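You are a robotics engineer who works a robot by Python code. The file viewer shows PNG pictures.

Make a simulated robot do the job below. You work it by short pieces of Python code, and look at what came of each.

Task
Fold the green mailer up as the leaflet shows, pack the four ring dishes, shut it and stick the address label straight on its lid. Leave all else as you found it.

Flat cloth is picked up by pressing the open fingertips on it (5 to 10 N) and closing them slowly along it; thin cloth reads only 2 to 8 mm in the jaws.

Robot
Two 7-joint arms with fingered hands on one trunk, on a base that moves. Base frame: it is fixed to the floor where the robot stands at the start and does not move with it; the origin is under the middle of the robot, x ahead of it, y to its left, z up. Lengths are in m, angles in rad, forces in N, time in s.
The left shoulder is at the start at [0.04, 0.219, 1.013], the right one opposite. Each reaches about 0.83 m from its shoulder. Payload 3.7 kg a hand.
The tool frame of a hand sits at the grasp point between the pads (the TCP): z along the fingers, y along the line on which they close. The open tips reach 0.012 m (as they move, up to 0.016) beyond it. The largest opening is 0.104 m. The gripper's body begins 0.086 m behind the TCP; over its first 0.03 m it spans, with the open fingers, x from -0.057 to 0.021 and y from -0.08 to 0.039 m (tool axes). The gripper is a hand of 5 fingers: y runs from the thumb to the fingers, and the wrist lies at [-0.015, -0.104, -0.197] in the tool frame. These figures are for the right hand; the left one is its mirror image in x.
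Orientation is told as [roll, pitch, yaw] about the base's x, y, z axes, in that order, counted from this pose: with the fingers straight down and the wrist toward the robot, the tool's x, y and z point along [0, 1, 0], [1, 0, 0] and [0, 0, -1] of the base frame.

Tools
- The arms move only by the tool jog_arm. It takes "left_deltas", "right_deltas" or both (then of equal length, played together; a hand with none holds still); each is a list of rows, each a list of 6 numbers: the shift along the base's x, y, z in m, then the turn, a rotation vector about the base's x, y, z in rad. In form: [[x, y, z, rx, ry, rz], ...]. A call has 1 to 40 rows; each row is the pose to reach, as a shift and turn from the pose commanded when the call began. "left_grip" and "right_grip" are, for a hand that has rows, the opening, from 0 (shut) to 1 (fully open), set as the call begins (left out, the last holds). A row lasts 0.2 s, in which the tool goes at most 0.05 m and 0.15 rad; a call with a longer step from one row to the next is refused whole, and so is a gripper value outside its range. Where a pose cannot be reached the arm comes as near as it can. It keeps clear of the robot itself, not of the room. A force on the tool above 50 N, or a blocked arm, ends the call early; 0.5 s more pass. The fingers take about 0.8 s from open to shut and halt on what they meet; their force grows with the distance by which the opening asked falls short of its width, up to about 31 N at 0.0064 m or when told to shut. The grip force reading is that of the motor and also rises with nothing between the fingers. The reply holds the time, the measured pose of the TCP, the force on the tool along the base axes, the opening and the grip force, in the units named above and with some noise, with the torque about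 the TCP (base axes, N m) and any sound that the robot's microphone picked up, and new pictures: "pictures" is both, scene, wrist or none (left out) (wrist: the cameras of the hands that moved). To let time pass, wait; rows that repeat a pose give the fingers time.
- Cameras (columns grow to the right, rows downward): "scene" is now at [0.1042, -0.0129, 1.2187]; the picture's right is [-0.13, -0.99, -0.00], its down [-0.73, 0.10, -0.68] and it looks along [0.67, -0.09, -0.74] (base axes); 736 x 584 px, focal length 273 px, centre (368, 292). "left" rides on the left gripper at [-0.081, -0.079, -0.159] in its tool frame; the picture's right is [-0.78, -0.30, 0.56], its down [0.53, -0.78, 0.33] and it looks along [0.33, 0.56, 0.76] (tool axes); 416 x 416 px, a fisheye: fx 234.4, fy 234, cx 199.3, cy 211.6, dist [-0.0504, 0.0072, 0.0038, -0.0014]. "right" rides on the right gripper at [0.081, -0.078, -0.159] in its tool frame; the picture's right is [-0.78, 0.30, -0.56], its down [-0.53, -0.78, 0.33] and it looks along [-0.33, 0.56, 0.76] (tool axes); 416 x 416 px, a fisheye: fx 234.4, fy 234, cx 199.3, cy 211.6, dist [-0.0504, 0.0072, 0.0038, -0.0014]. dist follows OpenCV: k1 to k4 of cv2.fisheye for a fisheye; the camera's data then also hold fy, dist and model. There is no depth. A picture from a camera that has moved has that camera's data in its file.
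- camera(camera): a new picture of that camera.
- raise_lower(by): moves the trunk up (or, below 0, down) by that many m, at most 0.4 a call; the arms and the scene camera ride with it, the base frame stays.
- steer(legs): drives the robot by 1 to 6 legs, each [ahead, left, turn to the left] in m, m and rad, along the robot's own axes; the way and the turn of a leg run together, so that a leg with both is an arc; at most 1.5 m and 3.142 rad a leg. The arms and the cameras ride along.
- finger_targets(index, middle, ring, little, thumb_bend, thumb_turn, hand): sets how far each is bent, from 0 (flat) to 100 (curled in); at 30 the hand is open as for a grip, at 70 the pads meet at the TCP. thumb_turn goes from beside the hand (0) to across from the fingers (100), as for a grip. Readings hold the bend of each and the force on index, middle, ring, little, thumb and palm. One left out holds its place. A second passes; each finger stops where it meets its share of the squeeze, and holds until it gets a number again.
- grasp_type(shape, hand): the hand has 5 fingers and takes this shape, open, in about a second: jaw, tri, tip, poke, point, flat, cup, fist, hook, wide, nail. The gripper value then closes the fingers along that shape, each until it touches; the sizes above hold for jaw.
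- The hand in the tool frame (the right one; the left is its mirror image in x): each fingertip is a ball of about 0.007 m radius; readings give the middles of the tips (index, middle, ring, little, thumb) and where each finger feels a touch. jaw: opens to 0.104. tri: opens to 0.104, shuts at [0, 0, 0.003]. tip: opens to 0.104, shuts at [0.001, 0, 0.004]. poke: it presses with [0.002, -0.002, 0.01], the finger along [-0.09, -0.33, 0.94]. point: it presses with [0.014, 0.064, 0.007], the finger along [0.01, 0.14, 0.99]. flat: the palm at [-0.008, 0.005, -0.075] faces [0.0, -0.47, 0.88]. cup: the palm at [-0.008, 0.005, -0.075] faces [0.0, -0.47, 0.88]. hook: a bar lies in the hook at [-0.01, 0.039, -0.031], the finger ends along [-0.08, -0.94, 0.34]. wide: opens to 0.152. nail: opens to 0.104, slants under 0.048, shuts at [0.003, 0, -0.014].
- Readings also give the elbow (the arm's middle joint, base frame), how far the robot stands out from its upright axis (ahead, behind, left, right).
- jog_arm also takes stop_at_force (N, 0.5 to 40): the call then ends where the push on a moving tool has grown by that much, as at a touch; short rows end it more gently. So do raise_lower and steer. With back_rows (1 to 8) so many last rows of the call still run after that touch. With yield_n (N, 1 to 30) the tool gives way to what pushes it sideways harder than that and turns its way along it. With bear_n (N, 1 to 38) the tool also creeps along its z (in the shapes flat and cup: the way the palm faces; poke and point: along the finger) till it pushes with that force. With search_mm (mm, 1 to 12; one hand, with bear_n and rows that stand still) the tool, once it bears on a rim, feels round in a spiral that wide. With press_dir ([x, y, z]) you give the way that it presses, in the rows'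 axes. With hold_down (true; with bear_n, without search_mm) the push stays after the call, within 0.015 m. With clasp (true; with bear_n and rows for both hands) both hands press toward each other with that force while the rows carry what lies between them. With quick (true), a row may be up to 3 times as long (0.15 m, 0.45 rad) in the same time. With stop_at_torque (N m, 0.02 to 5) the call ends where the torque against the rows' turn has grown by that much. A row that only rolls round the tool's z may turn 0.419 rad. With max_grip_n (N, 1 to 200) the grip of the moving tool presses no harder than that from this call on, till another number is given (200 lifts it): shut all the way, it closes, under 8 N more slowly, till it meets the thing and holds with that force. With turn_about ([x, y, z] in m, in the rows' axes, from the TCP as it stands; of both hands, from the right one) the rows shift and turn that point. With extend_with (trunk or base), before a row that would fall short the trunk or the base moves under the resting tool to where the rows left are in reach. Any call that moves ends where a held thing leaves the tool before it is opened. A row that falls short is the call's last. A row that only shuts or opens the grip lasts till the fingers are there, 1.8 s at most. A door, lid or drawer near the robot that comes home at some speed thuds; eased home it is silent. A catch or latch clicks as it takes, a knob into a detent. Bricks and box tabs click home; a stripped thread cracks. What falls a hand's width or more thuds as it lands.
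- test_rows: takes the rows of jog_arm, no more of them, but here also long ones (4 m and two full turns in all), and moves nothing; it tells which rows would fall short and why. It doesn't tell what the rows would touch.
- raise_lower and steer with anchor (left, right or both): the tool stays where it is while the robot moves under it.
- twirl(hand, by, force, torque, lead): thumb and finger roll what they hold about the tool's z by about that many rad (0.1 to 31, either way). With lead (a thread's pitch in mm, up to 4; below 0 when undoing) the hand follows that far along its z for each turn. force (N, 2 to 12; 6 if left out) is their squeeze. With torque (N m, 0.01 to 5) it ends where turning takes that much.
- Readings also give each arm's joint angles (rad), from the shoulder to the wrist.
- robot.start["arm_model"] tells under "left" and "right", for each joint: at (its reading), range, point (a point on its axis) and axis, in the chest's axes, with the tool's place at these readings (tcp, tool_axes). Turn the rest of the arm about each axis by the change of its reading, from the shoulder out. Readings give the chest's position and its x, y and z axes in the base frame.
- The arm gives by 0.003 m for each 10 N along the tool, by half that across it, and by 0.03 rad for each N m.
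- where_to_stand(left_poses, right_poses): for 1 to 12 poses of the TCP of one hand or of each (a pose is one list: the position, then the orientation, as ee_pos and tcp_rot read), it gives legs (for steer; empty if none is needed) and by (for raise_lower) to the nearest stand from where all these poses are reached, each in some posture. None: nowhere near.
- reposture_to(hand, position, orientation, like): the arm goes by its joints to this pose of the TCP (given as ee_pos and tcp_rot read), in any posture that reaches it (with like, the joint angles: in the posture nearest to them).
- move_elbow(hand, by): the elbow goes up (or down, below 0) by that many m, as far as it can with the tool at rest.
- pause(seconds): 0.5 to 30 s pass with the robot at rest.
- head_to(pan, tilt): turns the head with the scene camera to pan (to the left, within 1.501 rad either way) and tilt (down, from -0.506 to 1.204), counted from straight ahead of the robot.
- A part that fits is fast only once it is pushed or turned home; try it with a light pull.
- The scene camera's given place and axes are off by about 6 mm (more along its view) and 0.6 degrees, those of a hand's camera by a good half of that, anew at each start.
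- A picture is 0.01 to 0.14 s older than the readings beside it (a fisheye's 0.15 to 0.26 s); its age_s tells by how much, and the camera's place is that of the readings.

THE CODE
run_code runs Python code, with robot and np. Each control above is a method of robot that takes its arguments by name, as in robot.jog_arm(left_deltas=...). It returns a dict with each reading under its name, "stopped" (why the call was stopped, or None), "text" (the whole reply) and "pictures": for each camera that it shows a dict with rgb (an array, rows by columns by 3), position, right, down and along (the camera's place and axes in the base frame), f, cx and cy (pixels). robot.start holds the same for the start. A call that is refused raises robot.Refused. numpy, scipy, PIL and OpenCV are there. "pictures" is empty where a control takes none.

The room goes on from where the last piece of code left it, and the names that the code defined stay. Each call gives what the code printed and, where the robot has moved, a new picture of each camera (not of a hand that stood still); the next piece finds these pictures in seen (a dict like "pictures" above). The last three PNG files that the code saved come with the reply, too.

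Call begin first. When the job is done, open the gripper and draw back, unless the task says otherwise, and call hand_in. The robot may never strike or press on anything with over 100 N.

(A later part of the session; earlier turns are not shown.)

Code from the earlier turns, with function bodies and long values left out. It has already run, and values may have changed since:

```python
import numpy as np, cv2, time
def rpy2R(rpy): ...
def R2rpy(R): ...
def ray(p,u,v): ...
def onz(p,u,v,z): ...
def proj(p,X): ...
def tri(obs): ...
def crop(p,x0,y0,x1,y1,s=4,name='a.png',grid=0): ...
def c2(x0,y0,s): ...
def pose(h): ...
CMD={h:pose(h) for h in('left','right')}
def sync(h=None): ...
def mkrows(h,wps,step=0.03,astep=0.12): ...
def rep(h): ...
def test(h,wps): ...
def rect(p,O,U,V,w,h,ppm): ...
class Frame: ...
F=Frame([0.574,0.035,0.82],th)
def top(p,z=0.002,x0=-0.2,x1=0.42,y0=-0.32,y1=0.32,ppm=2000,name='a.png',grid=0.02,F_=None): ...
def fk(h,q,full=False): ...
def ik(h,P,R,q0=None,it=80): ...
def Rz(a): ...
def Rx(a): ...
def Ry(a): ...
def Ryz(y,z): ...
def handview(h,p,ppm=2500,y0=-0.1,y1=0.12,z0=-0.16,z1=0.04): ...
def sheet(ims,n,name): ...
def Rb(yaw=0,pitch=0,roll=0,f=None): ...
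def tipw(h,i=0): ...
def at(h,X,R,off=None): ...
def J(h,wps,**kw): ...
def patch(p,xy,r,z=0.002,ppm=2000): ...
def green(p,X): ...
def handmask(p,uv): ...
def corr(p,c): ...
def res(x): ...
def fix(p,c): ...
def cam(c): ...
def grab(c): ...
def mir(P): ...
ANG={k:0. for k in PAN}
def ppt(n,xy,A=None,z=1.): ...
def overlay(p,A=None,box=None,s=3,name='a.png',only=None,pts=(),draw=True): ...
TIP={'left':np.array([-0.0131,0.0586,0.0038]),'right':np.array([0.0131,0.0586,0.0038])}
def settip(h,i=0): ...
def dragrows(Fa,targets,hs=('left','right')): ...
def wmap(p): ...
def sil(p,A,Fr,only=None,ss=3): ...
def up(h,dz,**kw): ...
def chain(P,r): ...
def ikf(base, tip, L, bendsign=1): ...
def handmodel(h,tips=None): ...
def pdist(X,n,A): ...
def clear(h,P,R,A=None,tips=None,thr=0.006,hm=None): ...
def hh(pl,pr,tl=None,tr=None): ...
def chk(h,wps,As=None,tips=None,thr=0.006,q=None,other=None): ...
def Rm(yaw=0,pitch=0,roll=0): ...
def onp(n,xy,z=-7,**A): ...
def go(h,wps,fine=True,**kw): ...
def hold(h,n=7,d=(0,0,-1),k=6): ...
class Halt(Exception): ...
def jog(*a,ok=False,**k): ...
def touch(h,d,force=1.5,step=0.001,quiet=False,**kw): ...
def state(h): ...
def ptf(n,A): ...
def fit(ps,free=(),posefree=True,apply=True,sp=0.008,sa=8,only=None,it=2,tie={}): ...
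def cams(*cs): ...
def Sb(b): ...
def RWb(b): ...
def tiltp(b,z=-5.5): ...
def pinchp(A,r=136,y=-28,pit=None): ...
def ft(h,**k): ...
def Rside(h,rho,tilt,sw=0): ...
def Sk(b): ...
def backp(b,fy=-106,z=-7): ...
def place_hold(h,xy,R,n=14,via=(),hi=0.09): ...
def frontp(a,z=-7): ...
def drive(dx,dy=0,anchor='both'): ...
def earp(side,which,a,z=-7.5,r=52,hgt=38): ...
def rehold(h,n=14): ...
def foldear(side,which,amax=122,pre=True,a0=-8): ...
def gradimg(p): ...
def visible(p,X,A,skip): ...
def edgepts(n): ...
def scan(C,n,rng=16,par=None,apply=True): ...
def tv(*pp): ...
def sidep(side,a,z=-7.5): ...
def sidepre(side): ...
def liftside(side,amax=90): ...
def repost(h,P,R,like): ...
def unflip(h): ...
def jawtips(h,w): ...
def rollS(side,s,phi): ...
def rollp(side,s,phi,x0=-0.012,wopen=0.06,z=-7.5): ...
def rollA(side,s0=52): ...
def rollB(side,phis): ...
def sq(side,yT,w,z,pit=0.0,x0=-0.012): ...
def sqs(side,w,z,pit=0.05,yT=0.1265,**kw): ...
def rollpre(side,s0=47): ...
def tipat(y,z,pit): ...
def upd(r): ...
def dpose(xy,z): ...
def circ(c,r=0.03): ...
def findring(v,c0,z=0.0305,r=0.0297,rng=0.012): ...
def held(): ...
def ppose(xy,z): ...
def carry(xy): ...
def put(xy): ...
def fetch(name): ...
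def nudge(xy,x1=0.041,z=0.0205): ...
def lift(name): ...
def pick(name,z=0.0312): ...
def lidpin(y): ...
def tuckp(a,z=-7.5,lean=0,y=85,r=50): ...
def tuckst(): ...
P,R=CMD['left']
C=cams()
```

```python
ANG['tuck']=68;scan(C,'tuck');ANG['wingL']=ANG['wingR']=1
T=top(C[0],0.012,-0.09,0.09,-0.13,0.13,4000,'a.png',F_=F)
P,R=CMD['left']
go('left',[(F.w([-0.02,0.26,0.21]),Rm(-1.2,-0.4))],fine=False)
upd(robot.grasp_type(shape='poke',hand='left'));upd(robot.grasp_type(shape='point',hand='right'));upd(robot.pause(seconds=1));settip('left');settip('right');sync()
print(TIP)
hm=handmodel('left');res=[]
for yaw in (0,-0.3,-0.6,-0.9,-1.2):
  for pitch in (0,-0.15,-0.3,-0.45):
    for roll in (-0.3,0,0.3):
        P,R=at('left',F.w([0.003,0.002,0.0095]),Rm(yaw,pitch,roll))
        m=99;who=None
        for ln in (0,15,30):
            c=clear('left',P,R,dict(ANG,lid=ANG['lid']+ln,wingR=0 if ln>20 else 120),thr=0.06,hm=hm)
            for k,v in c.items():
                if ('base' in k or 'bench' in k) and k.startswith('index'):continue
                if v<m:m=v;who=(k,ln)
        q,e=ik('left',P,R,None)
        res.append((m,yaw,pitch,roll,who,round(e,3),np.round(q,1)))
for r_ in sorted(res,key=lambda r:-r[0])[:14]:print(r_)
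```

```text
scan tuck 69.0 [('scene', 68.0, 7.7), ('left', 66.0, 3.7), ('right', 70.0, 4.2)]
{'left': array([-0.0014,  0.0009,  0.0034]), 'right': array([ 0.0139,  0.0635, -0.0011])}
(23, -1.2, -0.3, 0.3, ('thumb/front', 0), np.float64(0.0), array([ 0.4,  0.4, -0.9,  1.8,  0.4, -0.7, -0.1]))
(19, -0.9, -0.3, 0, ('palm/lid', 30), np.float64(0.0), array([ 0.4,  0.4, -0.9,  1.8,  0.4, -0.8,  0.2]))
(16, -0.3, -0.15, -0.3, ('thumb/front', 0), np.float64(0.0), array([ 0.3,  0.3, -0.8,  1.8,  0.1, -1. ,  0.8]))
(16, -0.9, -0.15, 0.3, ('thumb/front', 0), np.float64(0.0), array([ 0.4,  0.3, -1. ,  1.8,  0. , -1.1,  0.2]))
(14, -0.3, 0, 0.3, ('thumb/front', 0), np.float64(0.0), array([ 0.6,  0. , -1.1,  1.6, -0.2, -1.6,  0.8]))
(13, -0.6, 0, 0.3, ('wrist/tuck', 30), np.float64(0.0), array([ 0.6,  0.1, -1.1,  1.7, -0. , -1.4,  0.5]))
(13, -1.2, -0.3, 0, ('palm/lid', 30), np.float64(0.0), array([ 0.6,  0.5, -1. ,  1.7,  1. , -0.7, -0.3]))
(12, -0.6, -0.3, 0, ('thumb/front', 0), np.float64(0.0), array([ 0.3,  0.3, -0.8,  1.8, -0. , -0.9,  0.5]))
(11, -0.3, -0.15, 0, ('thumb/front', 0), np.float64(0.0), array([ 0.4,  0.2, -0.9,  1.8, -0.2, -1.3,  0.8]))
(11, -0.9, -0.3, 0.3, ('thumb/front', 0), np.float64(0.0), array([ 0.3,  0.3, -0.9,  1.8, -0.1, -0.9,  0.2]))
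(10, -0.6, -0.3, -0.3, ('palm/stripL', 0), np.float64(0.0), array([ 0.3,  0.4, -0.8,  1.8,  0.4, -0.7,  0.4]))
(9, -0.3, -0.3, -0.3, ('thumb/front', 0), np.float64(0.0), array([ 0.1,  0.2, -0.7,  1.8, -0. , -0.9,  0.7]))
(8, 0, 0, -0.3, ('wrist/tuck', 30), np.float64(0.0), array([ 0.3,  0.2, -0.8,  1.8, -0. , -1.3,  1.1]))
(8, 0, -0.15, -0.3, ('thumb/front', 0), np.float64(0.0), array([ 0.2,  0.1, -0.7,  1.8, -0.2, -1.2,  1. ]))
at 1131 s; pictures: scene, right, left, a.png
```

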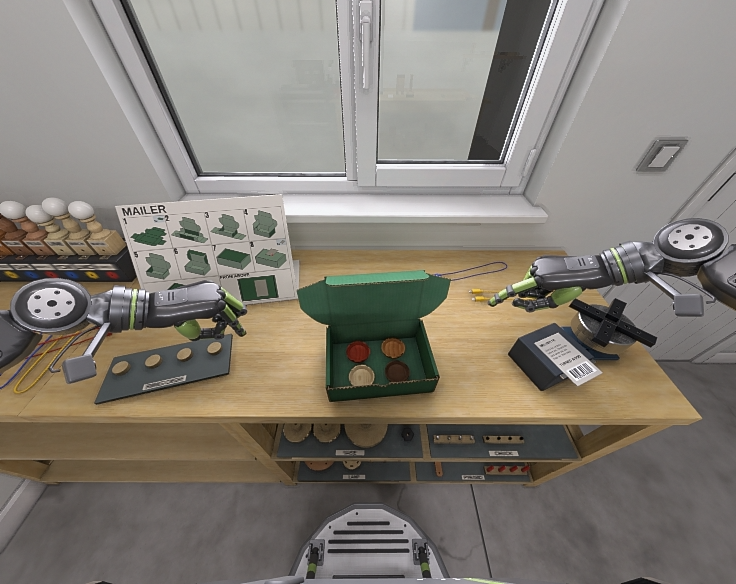

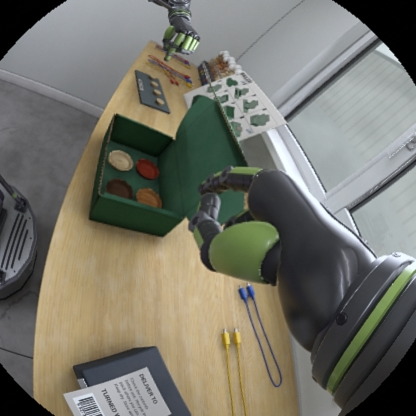

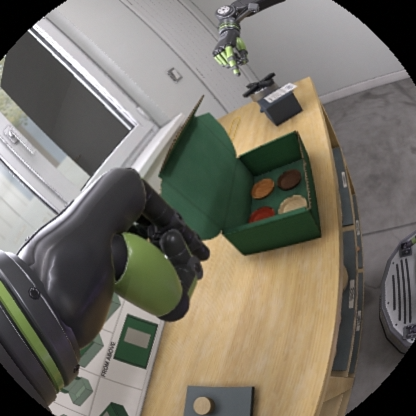

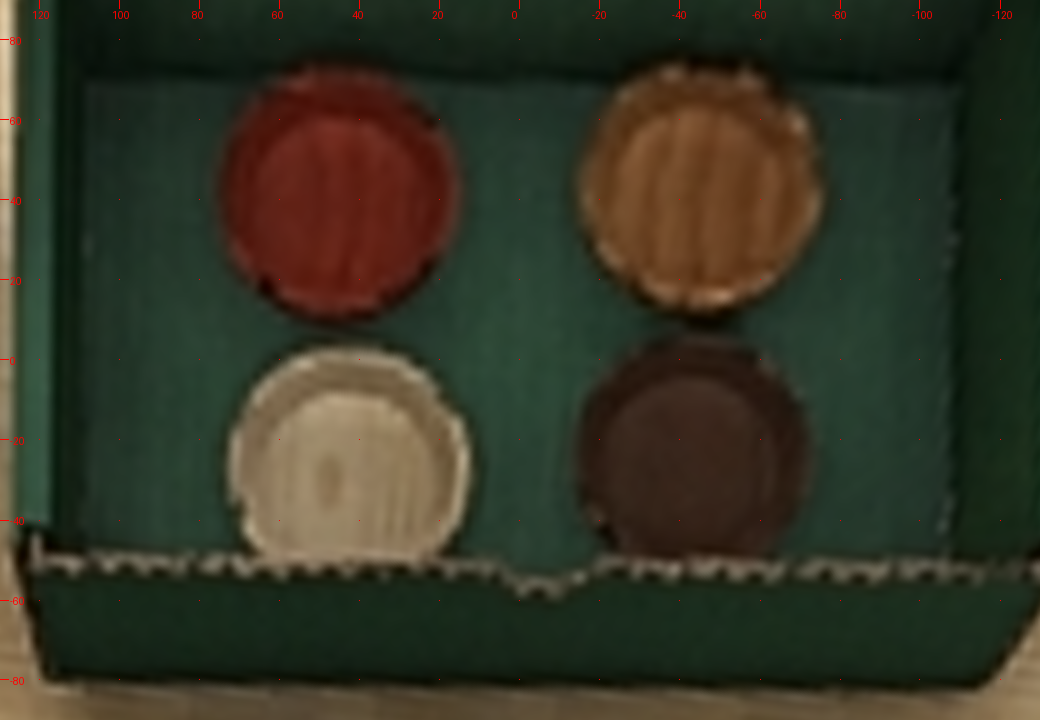

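```python
def wingA(side,a,lean=None):
    ln=(15*np.cos(np.radians(a))*np.clip(a/25,0,1)) if lean is None else lean
    return {'wing'+side:a,'lid':LID0+ln,'back':BACK0+ln*0.15}
def wingp(side,a,z=-7.5,d=48,fx=222,lean=None):
    h='right' if side=='R' else 'left';s=-1 if side=='R' else 1
    X=onp('wing'+side,(fx,s*(108+d)),z=z,**wingA(side,a,lean))
    yaw=np.interp(a,[0,50,122],[1.5,1.35,0.95])
    return at(h,X,Rm(-s*yaw,-0.25))
LID0=ANG['lid'];BACK0=ANG['back']
RH={'left':Rm(-1.2,-0.3,0.3),'right':Rm(1.2,-0.3,-0.3)}
HP=at('left',F.w([0.006,0,0.0095]),RH['left'])
chk('left',[at('left',F.w(x),RH['left']) for x in ([-0.03,0.15,0.14],[-0.03,0.02,0.12],[-0.01,0,0.08],[0.003,0,0.05],[0.006,0,0.02])],thr=0.015)
aa=(-10,0,25,50,75,90,105,120,130)
chk('right',[wingp('R',a) for a in aa],[wingA('R',a) for a in aa],other=HP,thr=0.008)
for a in aa:print(a,np.round(F.l(wingp('R',a)[0]+wingp('R',a)[1]@TIP['right'])*1000))
```

```text
0 ok [ 0.4  1.  -0.7  2.3  0.8 -0.8 -0.1] {} 
1 ok [ 0.5  0.5 -0.9  2.2  0.4 -1.1  0. ] {} 
2 ok [ 0.5  0.4 -0.9  2.   0.4 -0.9 -0. ] {} 
3 ok [ 0.5  0.4 -1.   1.9  0.4 -0.8 -0. ] {} 
4 ok [ 0.4  0.4 -1.   1.8  0.4 -0.7 -0.1] {'index/base': 11, 'index/bench': 13} 
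0 ok [ 1.3  0.5 -1.2  0.5  2.2 -1.5 -1.7] {'index/wingR': -5} (0.169, 'middle', 'index')
1 ok [ 1.3  0.5 -1.2  0.6  2.2 -1.5 -1.7] {'index/wingR': -2} (0.167, 'middle', 'index')
2 ok [ 1.2  0.8 -1.2  1.1  2.2 -1.3 -1.5] {'index/wingR': 1} (0.147, 'middle', 'index')
3 ok [ 1.1  0.9 -1.2  1.3  2.2 -1.2 -1.4] {'index/wingR': 1} (0.134, 'middle', 'index')
4 ok [ 1.1  1.  -1.2  1.5  2.1 -0.9 -1.2] {'index/wingR': 1} (0.119, 'middle', 'index')
5 ok [ 1.1  1.  -1.3  1.6  2.1 -0.8 -1. ] {'index/wingR': 1} (0.111, 'middle', 'index')
6 ok [ 1.1  1.  -1.3  1.7  2.  -0.7 -0.8] {'index/wingR': 1} (0.104, 'middle', 'index')
7 ok [ 1.2  1.  -1.4  1.7  1.8 -0.6 -0.6] {'index/wingR': 1} (0.099, 'ring', 'index')
8 ok [ 1.2  1.  -1.4  1.7  1.8 -0.6 -0.6] {'index/wingR': 1} (0.095, 'palm', 'index')
-10 [ 106. -154.  144.]
0 [  98. -156.  145.]
25 [  55. -155.  142.]
50 [  42. -145.  142.]
75 [  39. -129.  146.]
90 [  41. -117.  150.]
105 [  47. -104.  153.]
120 [ 57. -91. 154.]
130 [ 64. -84. 154.]
at 1131 s; pictures: none, as the robot has not moved
```

```python
drive(0.03,0,anchor=None)
place_hold('left',(0.006,0.0),RH['left'],14,via=[at('left',F.w(x),RH['left']) for x in ([-0.03,0.17,0.15],[-0.03,0.02,0.12])],hi=0.06)
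P,R=wingp('R',-5,z=-18)
w=[(P+F.R@[-0.01,-0.09,0.05],R),(P+F.R@[0.005,-0.05,0.02],R),(P,R)]
chk('right',w,thr=0.012)
test('right',w+[wingp('R',a) for a in (0,30,60,90,120)])
C=cams();fit(C,free=['back','lid'],it=3)
```

```text
drive None [ 0.0344 -0.027 ] 0.229
left hold [ 5.2 -2.8 11.2] [-3.1, 2.4, 13.9] [13.2, 0.0, 0.0, 0.0, 0.0, 0.0]
0 ok [ 1.4  0.6 -1.2  0.5  2.2 -1.7 -1.7] {} 
1 ok [ 1.3  0.6 -1.2  0.5  2.2 -1.6 -1.7] {} 
2 ok [ 1.2  0.6 -1.2  0.8  2.2 -1.4 -1.6] {} 
every row is in reach
right fingertips at the last pose, as now bent (base frame): [[0.537, -0.012, 0.972], [0.537, -0.097, 1.009], [0.551, -0.105, 1.015], [0.562, -0.11, 1.018], [0.523, -0.047, 0.99]]
fit: bench [ 0.4548 -0.0463] deg 5.8 {'back': 85.1, 'lid': 0.0}
at 1143 s; pictures: scene, right, left
```

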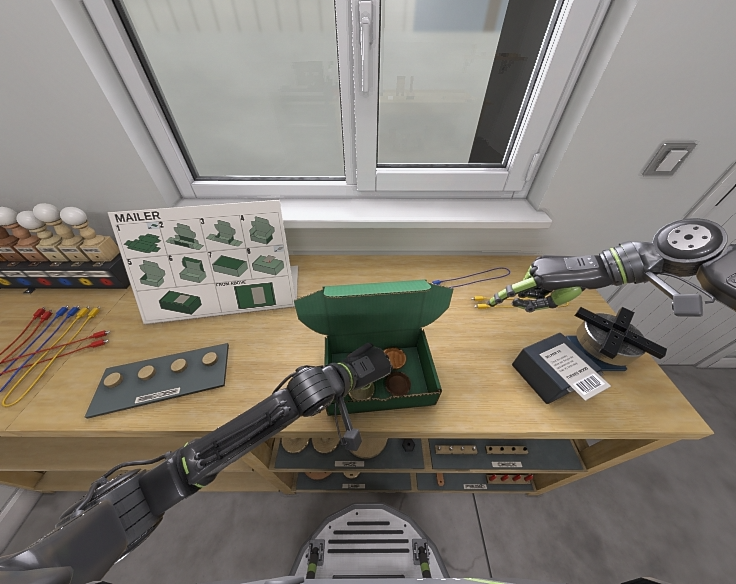

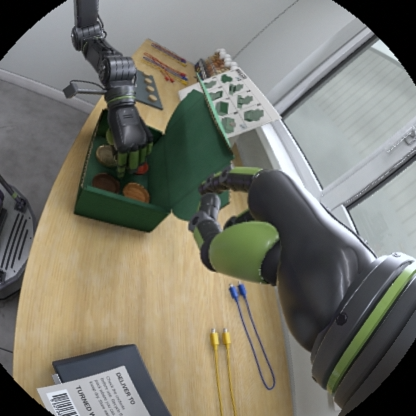

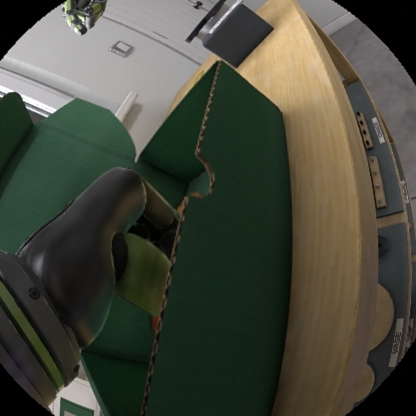

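```python
LID0=ANG['lid'];BACK0=ANG['back']
P,R=wingp('R',-5,z=-18)
w=[(P+F.R@[-0.02,-0.09,0.03],R),(P+F.R@[0.003,-0.05,0.01],R),(P,R)]
go('right',w[:2],step=0.025,fine=False);go('right',w[2:],step=0.01,stop_at_force=3)
state('right')
J('right',[wingp('R',a) for a in np.linspace(0,55,14)],hold=3,quiet=True,stop_at_force=7);state('right');state('left')
C=cams();ANG.update(wingA('R',50));fit(C,free=['back','lid','wingR'],it=3)
overlay(C[0],box=(270,220,480,420),s=5,name='a.png')
overlay(C[1],s=2.5,name='b.png')
overlay(C[2],s=2.5,name='c.png')
```

```text
right tip [ 112.3 -154.7  143.6] F [-0.44 -0.38  0.7 ] [0.1, 0.0, 0.1, 0.0, 0.0, 0.1] []
right tip [  41.2 -141.4  140.7] F [ 1.68 -2.48 -0.98] [2.8, 0.0, 0.0, 0.1, 0.0, 0.0] [[0.0189, 0.0692, 0.0056]]
left tip [ 5.4 -1.1 10.8] F [-2.91  4.58 14.23] [14.0, 0.1, 0.0, 0.1, 0.1, 0.0] [[-0.0048, 0.0039, 0.0112]]
fit: bench [ 0.4558 -0.0471] deg 5.9 {'back': 87.8, 'lid': 10.6, 'wingR': 54.6}
at 1155 s; pictures: scene, right, a.png, b.png, c.png
```

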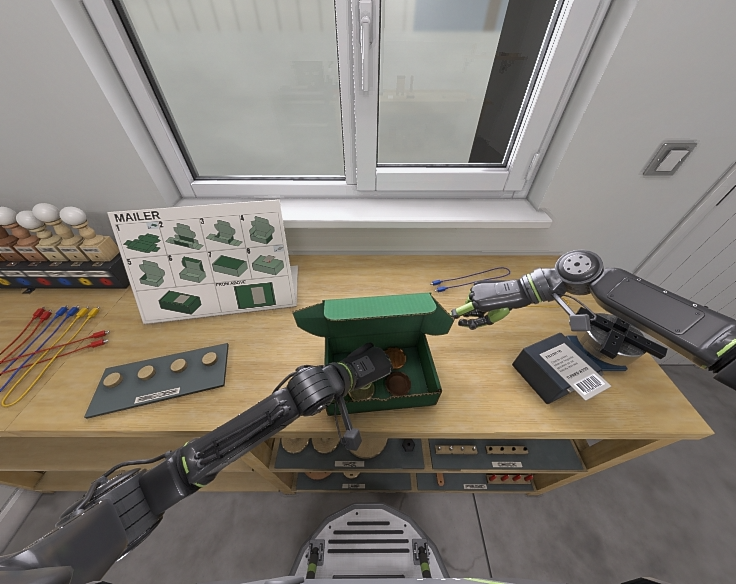

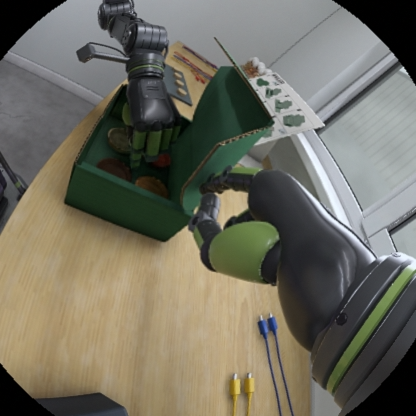

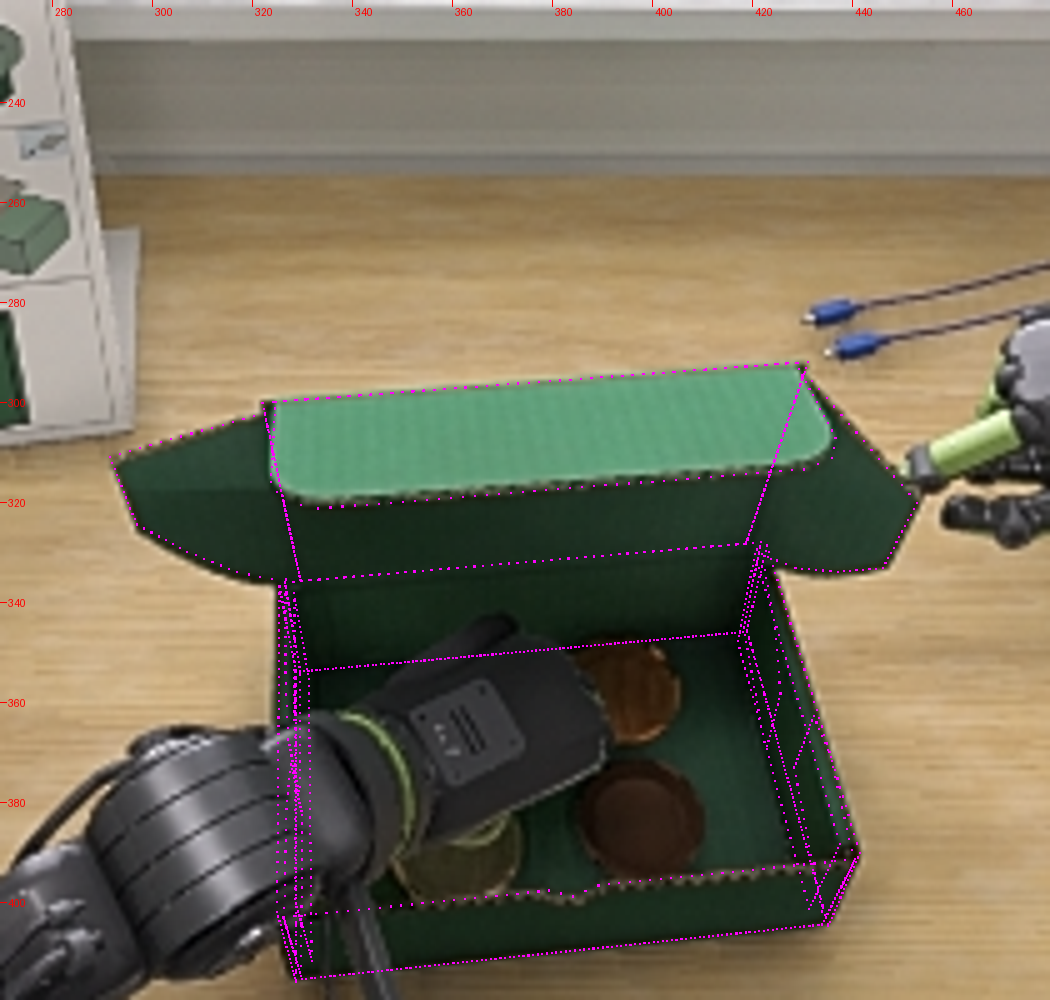

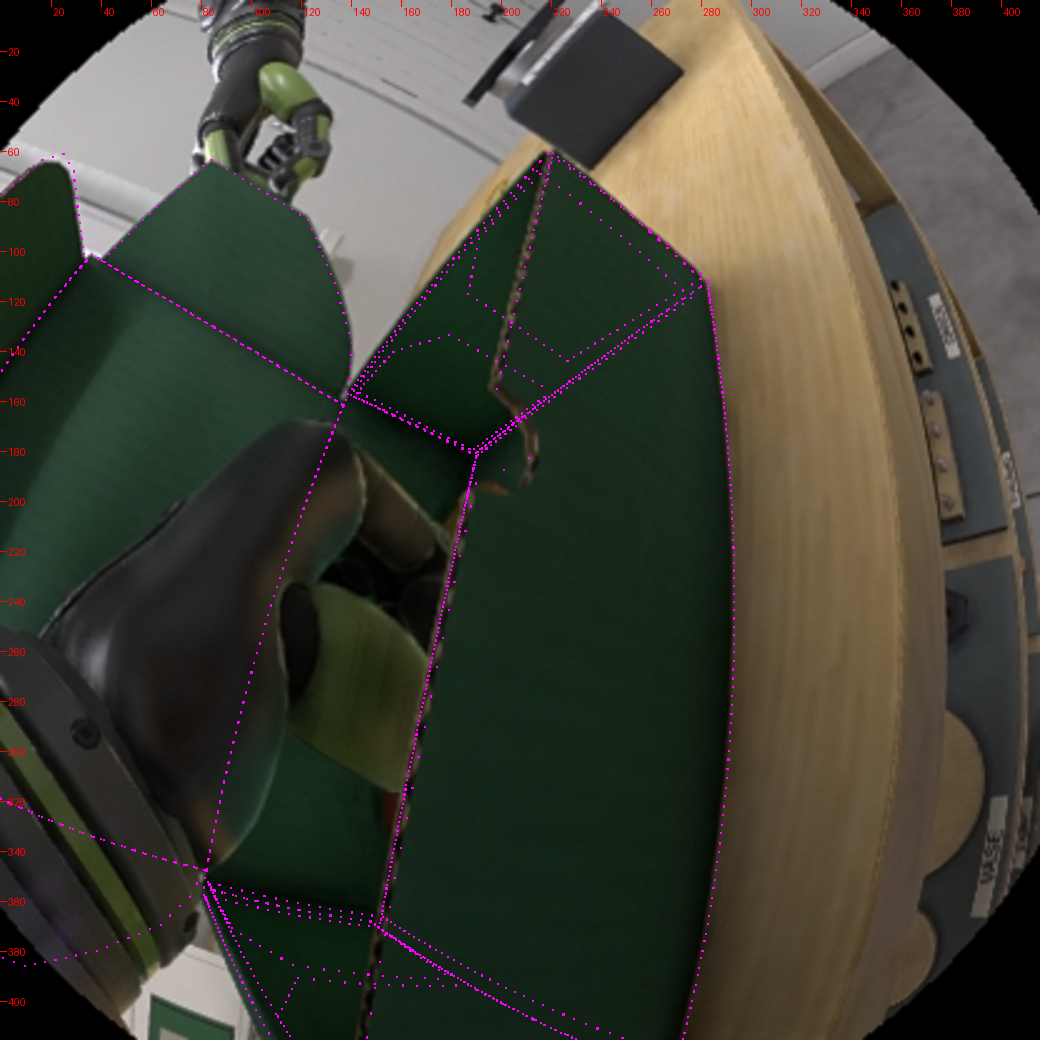

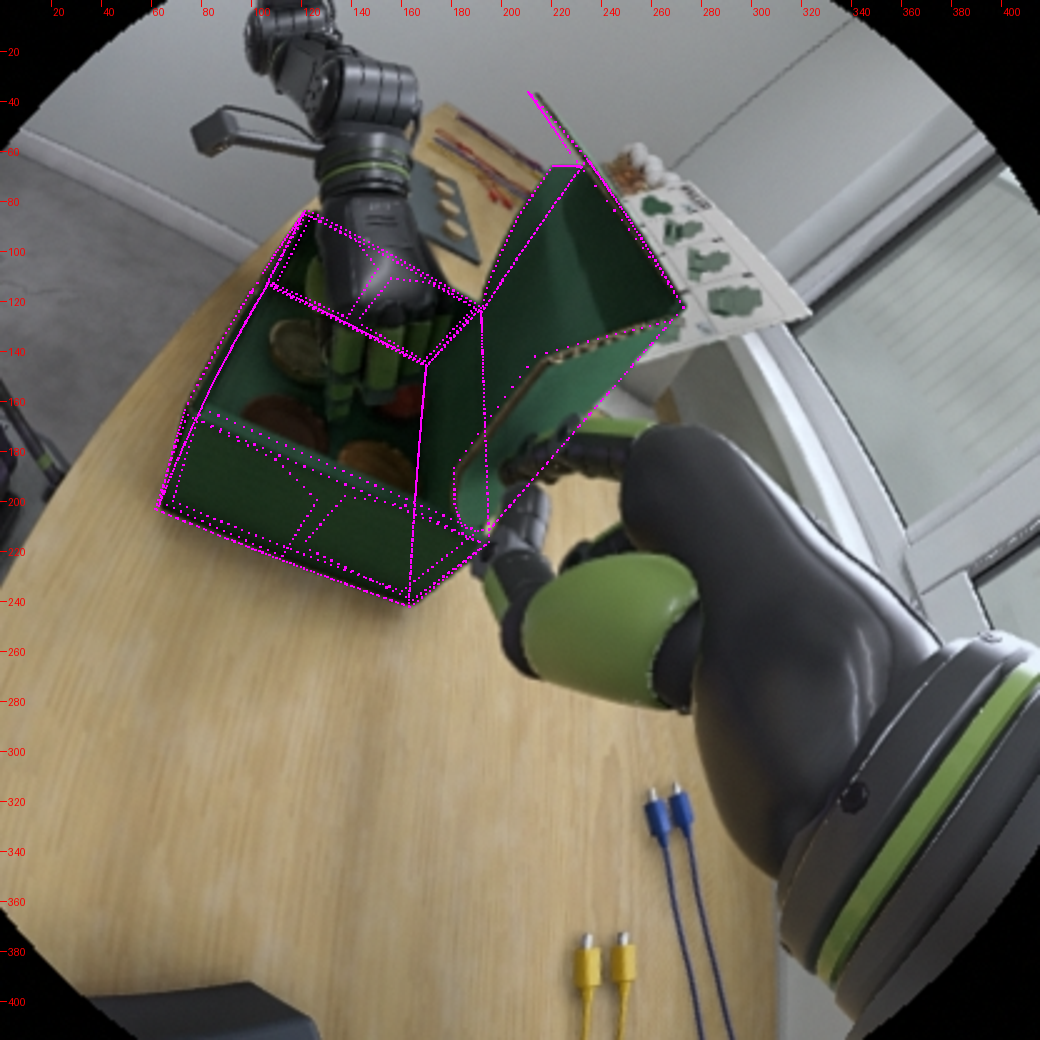

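```python
def wingA(side,a,lean=None):
    ln=max(-2,17*np.cos(np.radians(a))*np.clip(a/25,0,1)) if lean is None else lean
    return {'wing'+side:a,'lid':LID0+ln,'back':BACK0+ln*0.2}
def wingst(side):
    h='right' if side=='R' else 'left';s=-1 if side=='R' else 1
    X=F.l(tipw(h));R,t=ptf('lid',ANG);x=R.T@(X-t)*1000
    v=np.array([s*x[1]-108,x[2]-1]);r=np.sqrt(max(v@v-8.5**2,1));a=np.degrees(np.arctan2(v[1],v[0])+np.arctan2(8.5,r))
    print('wing from finger',round(a,1),'r',round(r,1),'fx',round(x[0]))
J('right',[wingp('R',a) for a in np.linspace(58,118,16)],hold=3,quiet=True,stop_at_force=5);state('right')
C=cams();ANG.update(wingA('R',115));fit(C,free=['back','lid','wingR'],it=3);wingst('R');scan(C,'wingR',apply=False)
overlay(C[2],s=2.5,name='a.png')
J('right',[wingp('R',a,lean=0) for a in np.linspace(114,62,12)],hold=2,quiet=True);state('right')
C=cams();ANG.update(wingA('R',88,0));fit(C,free=['back','lid','wingR'],it=3);scan(C,'wingR',apply=False)
overlay(C[0],box=(270,220,480,420),s=5,name='b.png')
overlay(C[2],s=2.5,name='c.png')
```

```text
right tip [ 45.2 -91.7 151. ] F [-0.79 -3.05 -0.38] [2.7, 0.0, 0.0, 0.0, 0.1, 0.0] [[0.0099, 0.0697, 0.0049]]
fit: bench [ 0.4553 -0.0463] deg 6.1 {'back': 89.2, 'lid': -2.3, 'wingR': 127.5}
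wing from finger 124.0 r 39.2 fx 225
scan wingR 126.5 [('scene', 127.0, 1.0), ('left', 127.0, 6.0), ('right', 120.0, 1.5)]
right tip [  52.  -137.4  149. ] F [-0.02 -0.3   0.13] [0.0, 0.0, 0.1, 0.1, 0.1, 0.1] []
fit: bench [ 0.4554 -0.0464] deg 6.1 {'back': 89.8, 'lid': -0.5, 'wingR': 88.8}
scan wingR 86.8 [('scene', 89.0, 2.1), ('left', 88.0, 4.0), ('right', 87.0, 4.5)]
at 1164 s; pictures: scene, right, a.png, b.png, c.png
```

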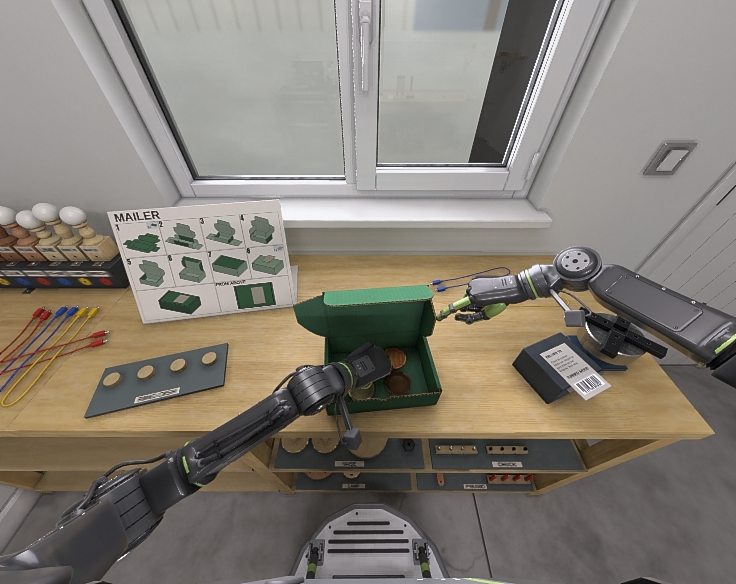

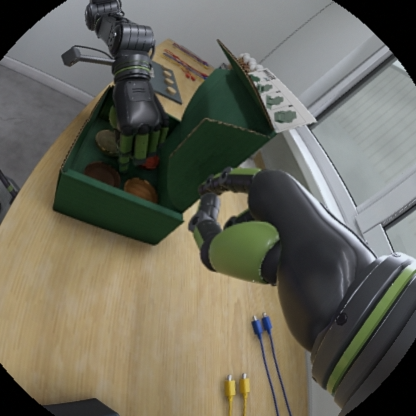

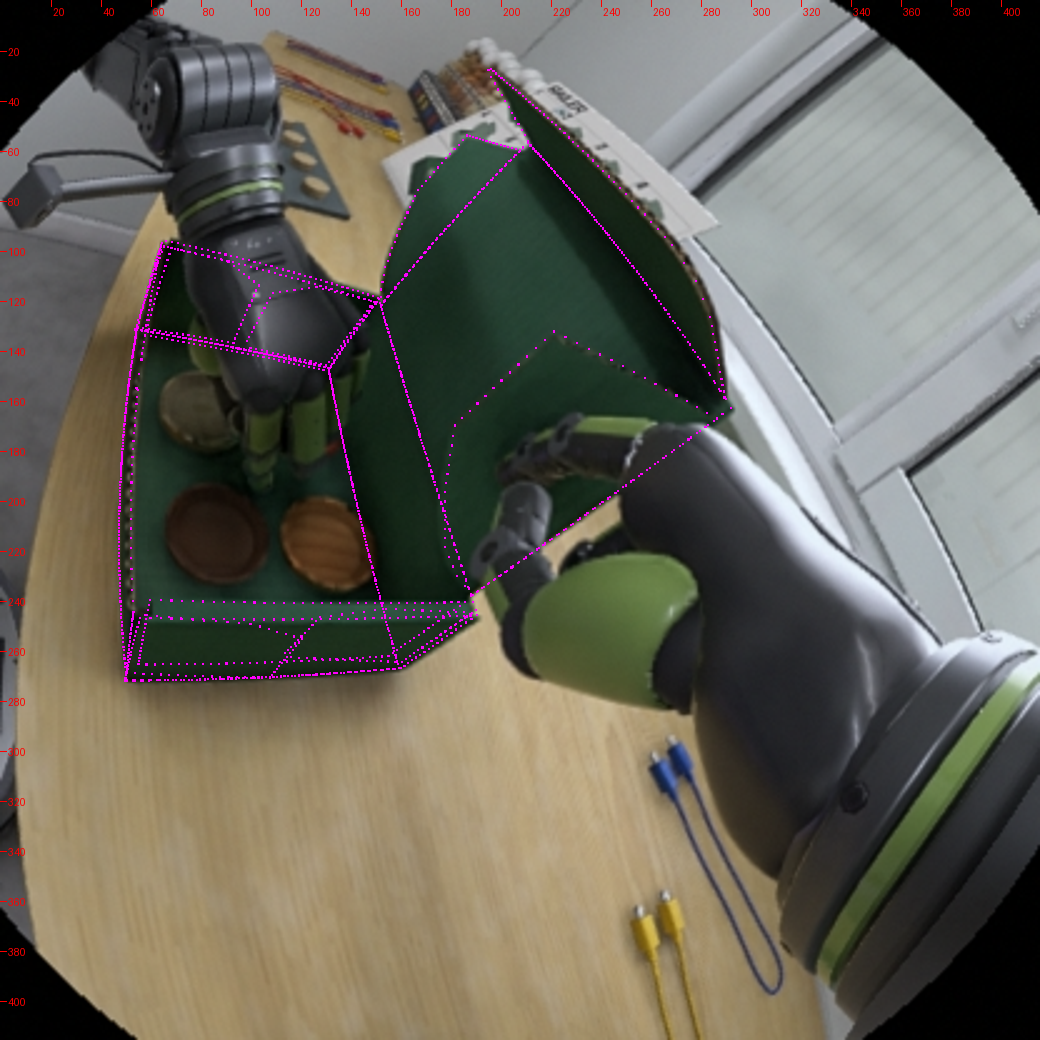

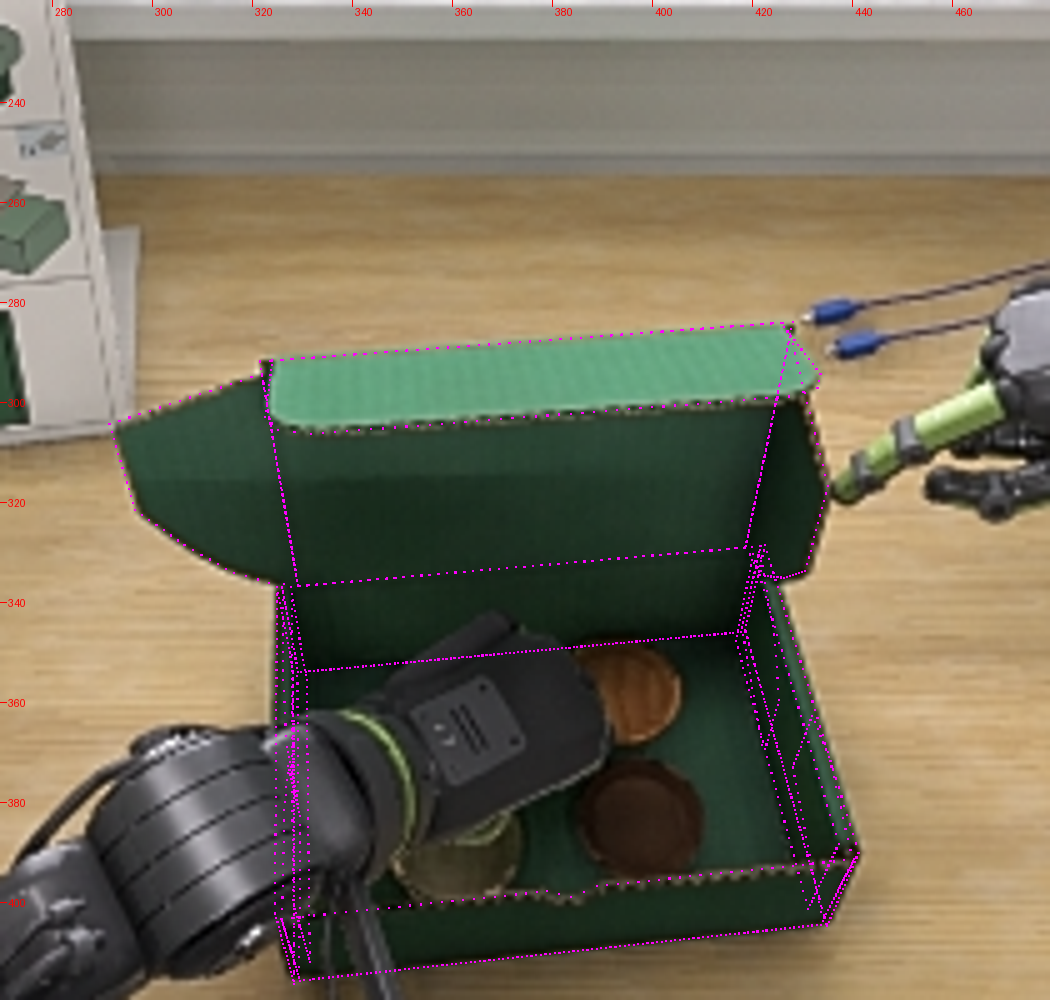

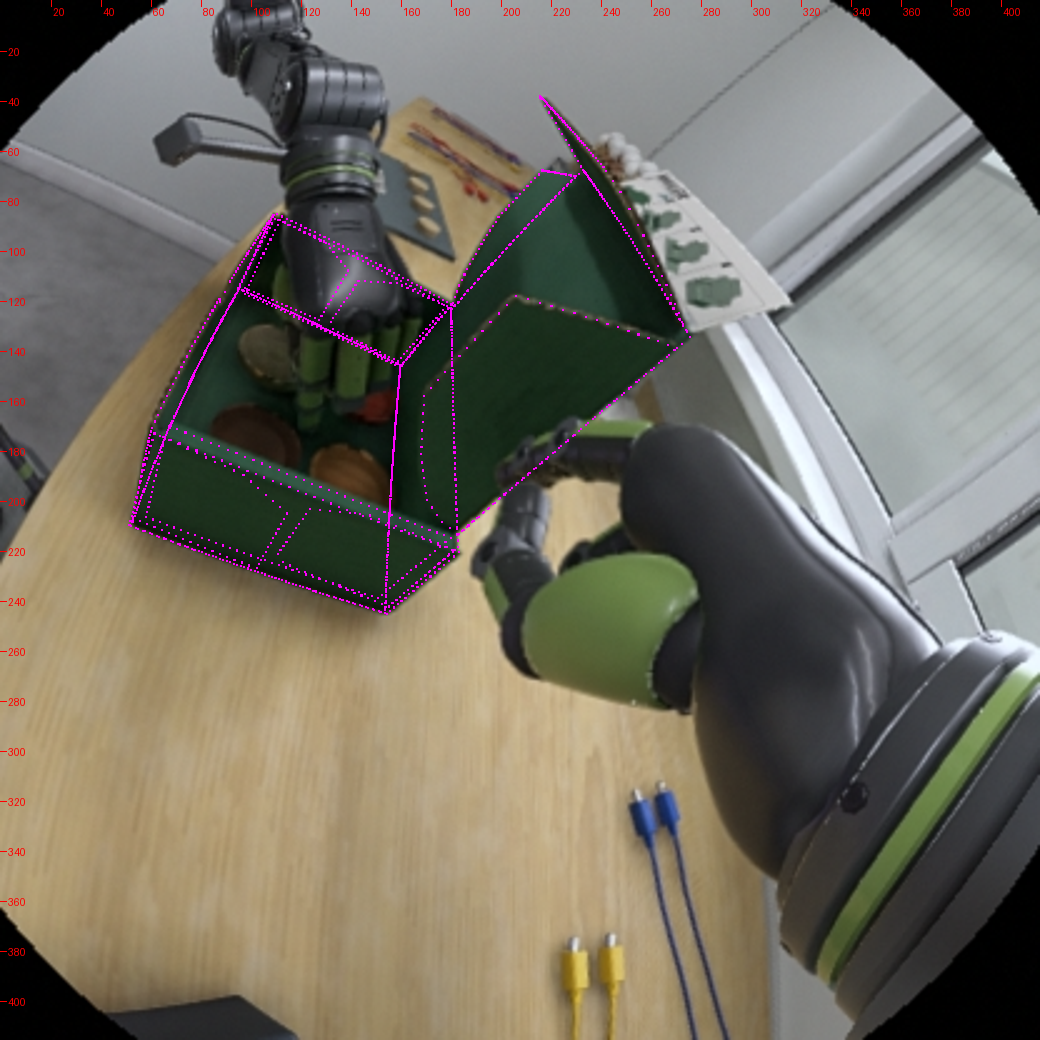

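```python
LID0=ANG['lid'];BACK0=ANG['back']
J('right',[wingp('R',a,lean=np.interp(a,[90,133],[0,-3]),d=46) for a in np.linspace(70,131,16)],hold=3,quiet=True,stop_at_force=6);state('right')
C=cams();ANG.update(wingA('R',131,-3));fit(C,free=['back','lid','wingR'],it=3);wingst('R');scan(C,'wingR',apply=False)
J('right',[wingp('R',a,lean=0,d=46) for a in np.linspace(125,66,12)],hold=2,quiet=True);state('right')
C=cams();ANG.update(wingA('R',93,0));fit(C,free=['back','lid','wingR'],it=3);scan(C,'wingR',apply=False)
overlay(C[0],box=(380,270,460,360),s=10,name='b.png')
```

```text
right tip [ 41.5 -87.  149. ] F [-1.17 -2.84 -0.19] [2.6, 0.1, 0.1, 0.0, 0.1, 0.1] [[0.0104, 0.0697, 0.0051]]
fit: bench [ 0.4545 -0.0474] deg 6.0 {'back': 90.0, 'lid': -2.5, 'wingR': 135.2}
wing from finger 133.6 r 43.5 fx 222
scan wingR 137.2 [('scene', 138.0, 1.3), ('left', 136.0, 5.3), ('right', 131.0, 0.5)]
right tip [  38.  -133.5  145.5] F [ 0.28 -0.01  0.17] [0.0, 0.0, 0.0, 0.0, 0.1, 0.0] []
fit: bench [ 0.4547 -0.0472] deg 6.0 {'back': 89.4, 'lid': -0.0, 'wingR': 97.1}
scan wingR 95.1 [('scene', 95.0, 2.2), ('left', 94.0, 6.0), ('right', 95.0, 3.0)]
at 1172 s; pictures: scene, right, b.png
```

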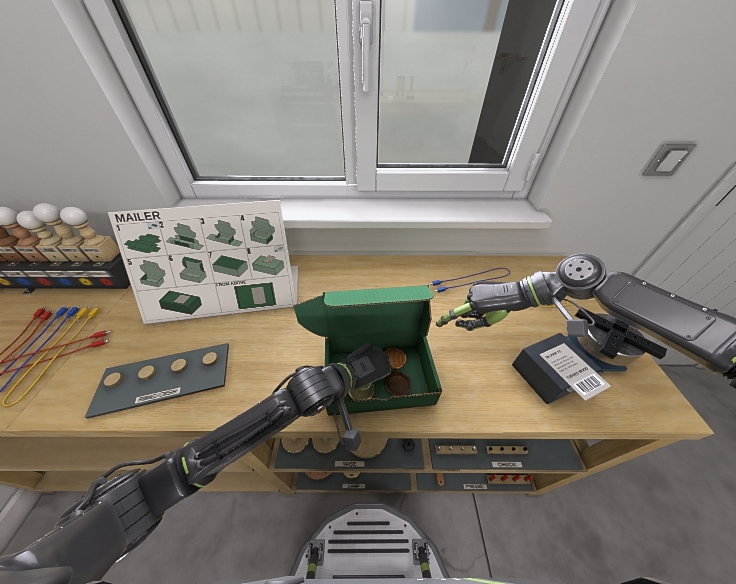

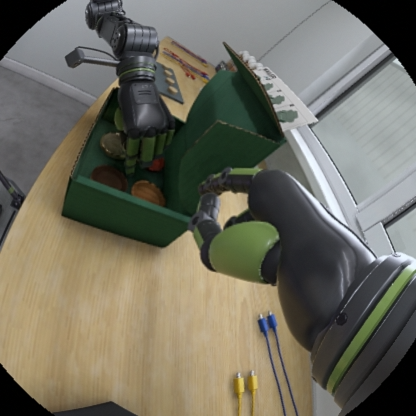

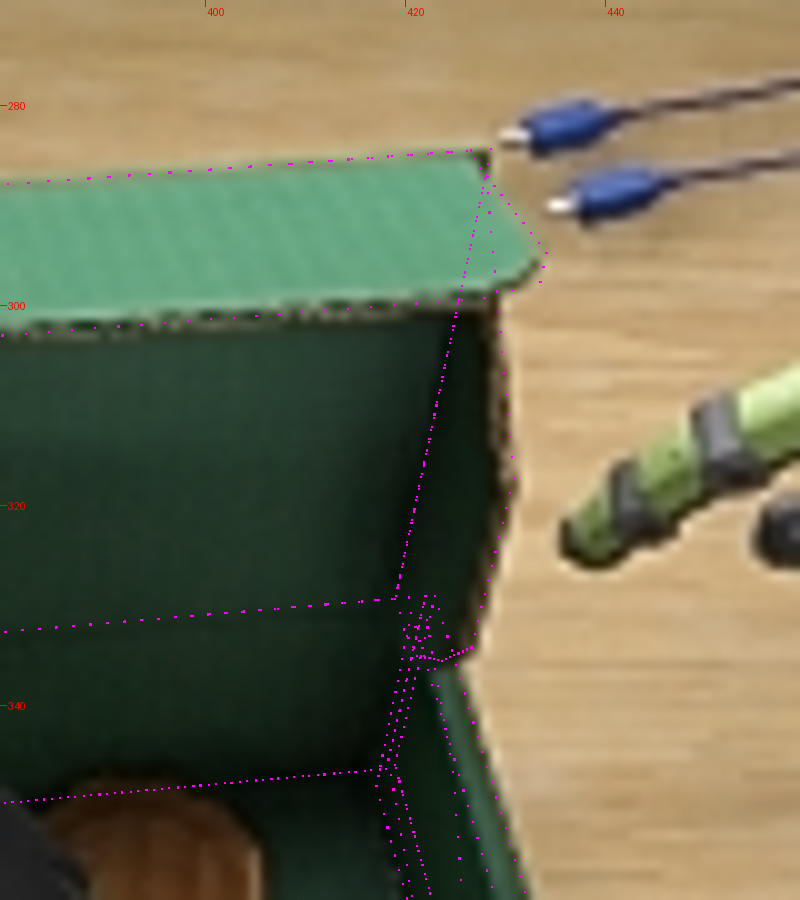

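```python
ANG['wingR']=95.5
P,R=CMD['right']
go('right',[(P+F.R@[-0.01,-0.05,0.03],R),at('right',F.w([-0.02,-0.22,0.2]),Rm(1.2,-0.3,-0.1))],fine=False)
sync('left');up('left',0.012,step=0.004)
sync('left')
w=[at('left',F.w(x),RH['left']) for x in ([0.003,0,0.06],[-0.03,0.02,0.12],[-0.03,0.17,0.15],[-0.03,0.25,0.17])]
chk('left',w,thr=0.012)
go('left',w,fine=False,step=0.025)
upd(robot.grasp_type(shape='point',hand='left'));upd(robot.grasp_type(shape='poke',hand='right'));upd(robot.pause(seconds=1));settip('left');settip('right');sync()
C=cams();fit(C,free=['back','lid','wingR','wingL'],it=3)
hm=handmodel('right');res=[]
for yaw in (0,0.3,0.6,0.9,1.2):
  for pitch in (0,-0.15,-0.3,-0.45):
    for roll in (-0.3,-0.15,0,0.3):
        P,R=at('right',F.w([0.003,0.002,0.0095]),Rm(yaw,pitch,roll))
        m=99;who=None
        for ln in (0,10,22):
            c=clear('right',P,R,dict(ANG,lid=ANG['lid']+ln,wingL=0 if ln>5 else 135),thr=0.06,hm=hm)
            for k,v in c.items():
                if ('base' in k or 'bench' in k) and k.startswith('index'):continue
                if v<m:m=v;who=(k,ln)
        q,e=ik('right',P,R,None)
        res.append((m,yaw,pitch,roll,who,round(e,3),np.round(q,1)))
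for r_ in sorted(res,key=lambda r:-r[0])[:10]:print(r_)
```

```text
0 ok [ 0.4  0.5 -0.9  2.   0.3 -0.9 -0. ] {} 
1 ok [ 0.4  0.5 -0.9  2.3  0.4 -1.1  0. ] {} 
2 ok [ 0.3  1.1 -0.6  2.4  0.8 -0.7 -0. ] {} 
3 ok [ 0.1  1.6 -0.5  2.4  1.2 -0.3 -0.2] {} 
fit: bench [ 0.4559 -0.0463] deg 5.4 {'back': 89.9, 'lid': -0.0, 'wingR': 99.7, 'wingL': 4.9}
(18, 0.9, -0.15, -0.3, ('thumb/front', 0), np.float64(0.0), array([ 0.6,  0.6, -1.3,  2. ,  0.2, -0.9,  0.3]))
(15, 0.3, 0, -0.3, ('thumb/front', 0), np.float64(0.0), array([ 0.7,  0.3, -1.3,  1.9,  0.1, -1.5,  0.9]))
(15, 0.6, 0, -0.3, ('wrist/tuck', 22), np.float64(0.0), array([ 0.7,  0.5, -1.4,  1.9,  0.2, -1.3,  0.6]))
(15, 0.9, -0.3, -0.15, ('palm/wingR', 22), np.float64(0.0), array([ 0.5,  0.7, -1.2,  1.9,  0.4, -0.6,  0.3]))
(14, 0.6, -0.15, -0.15, ('thumb/front', 0), np.float64(0.0), array([ 0.6,  0.6, -1.2,  2. ,  0.2, -1. ,  0.7]))
(13, 0.6, -0.3, 0, ('thumb/front', 0), np.float64(0.0), array([ 0.4,  0.6, -1. ,  2. ,  0.2, -0.8,  0.6]))
(12, 0, 0, 0.3, ('palm/wingR', 22), np.float64(0.0), array([ 0.6,  0.6, -1.2,  2. ,  0.3, -1.1,  1.3]))
(12, 0.9, -0.3, -0.3, ('thumb/front', 0), np.float64(0.0), array([ 0.4,  0.6, -1.1,  2. ,  0.2, -0.7,  0.3]))
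(11, 0.3, -0.15, 0, ('thumb/front', 0), np.float64(0.0), array([ 0.5,  0.5, -1.2,  2. ,  0.1, -1.2,  0.9]))
(10, 0, 0, -0.3, ('wrist/tuck', 22), np.float64(0.0), array([ 0.7,  0.2, -1.3,  1.8,  0. , -1.7,  1.1]))
at 1183 s; pictures: scene, right, left
```

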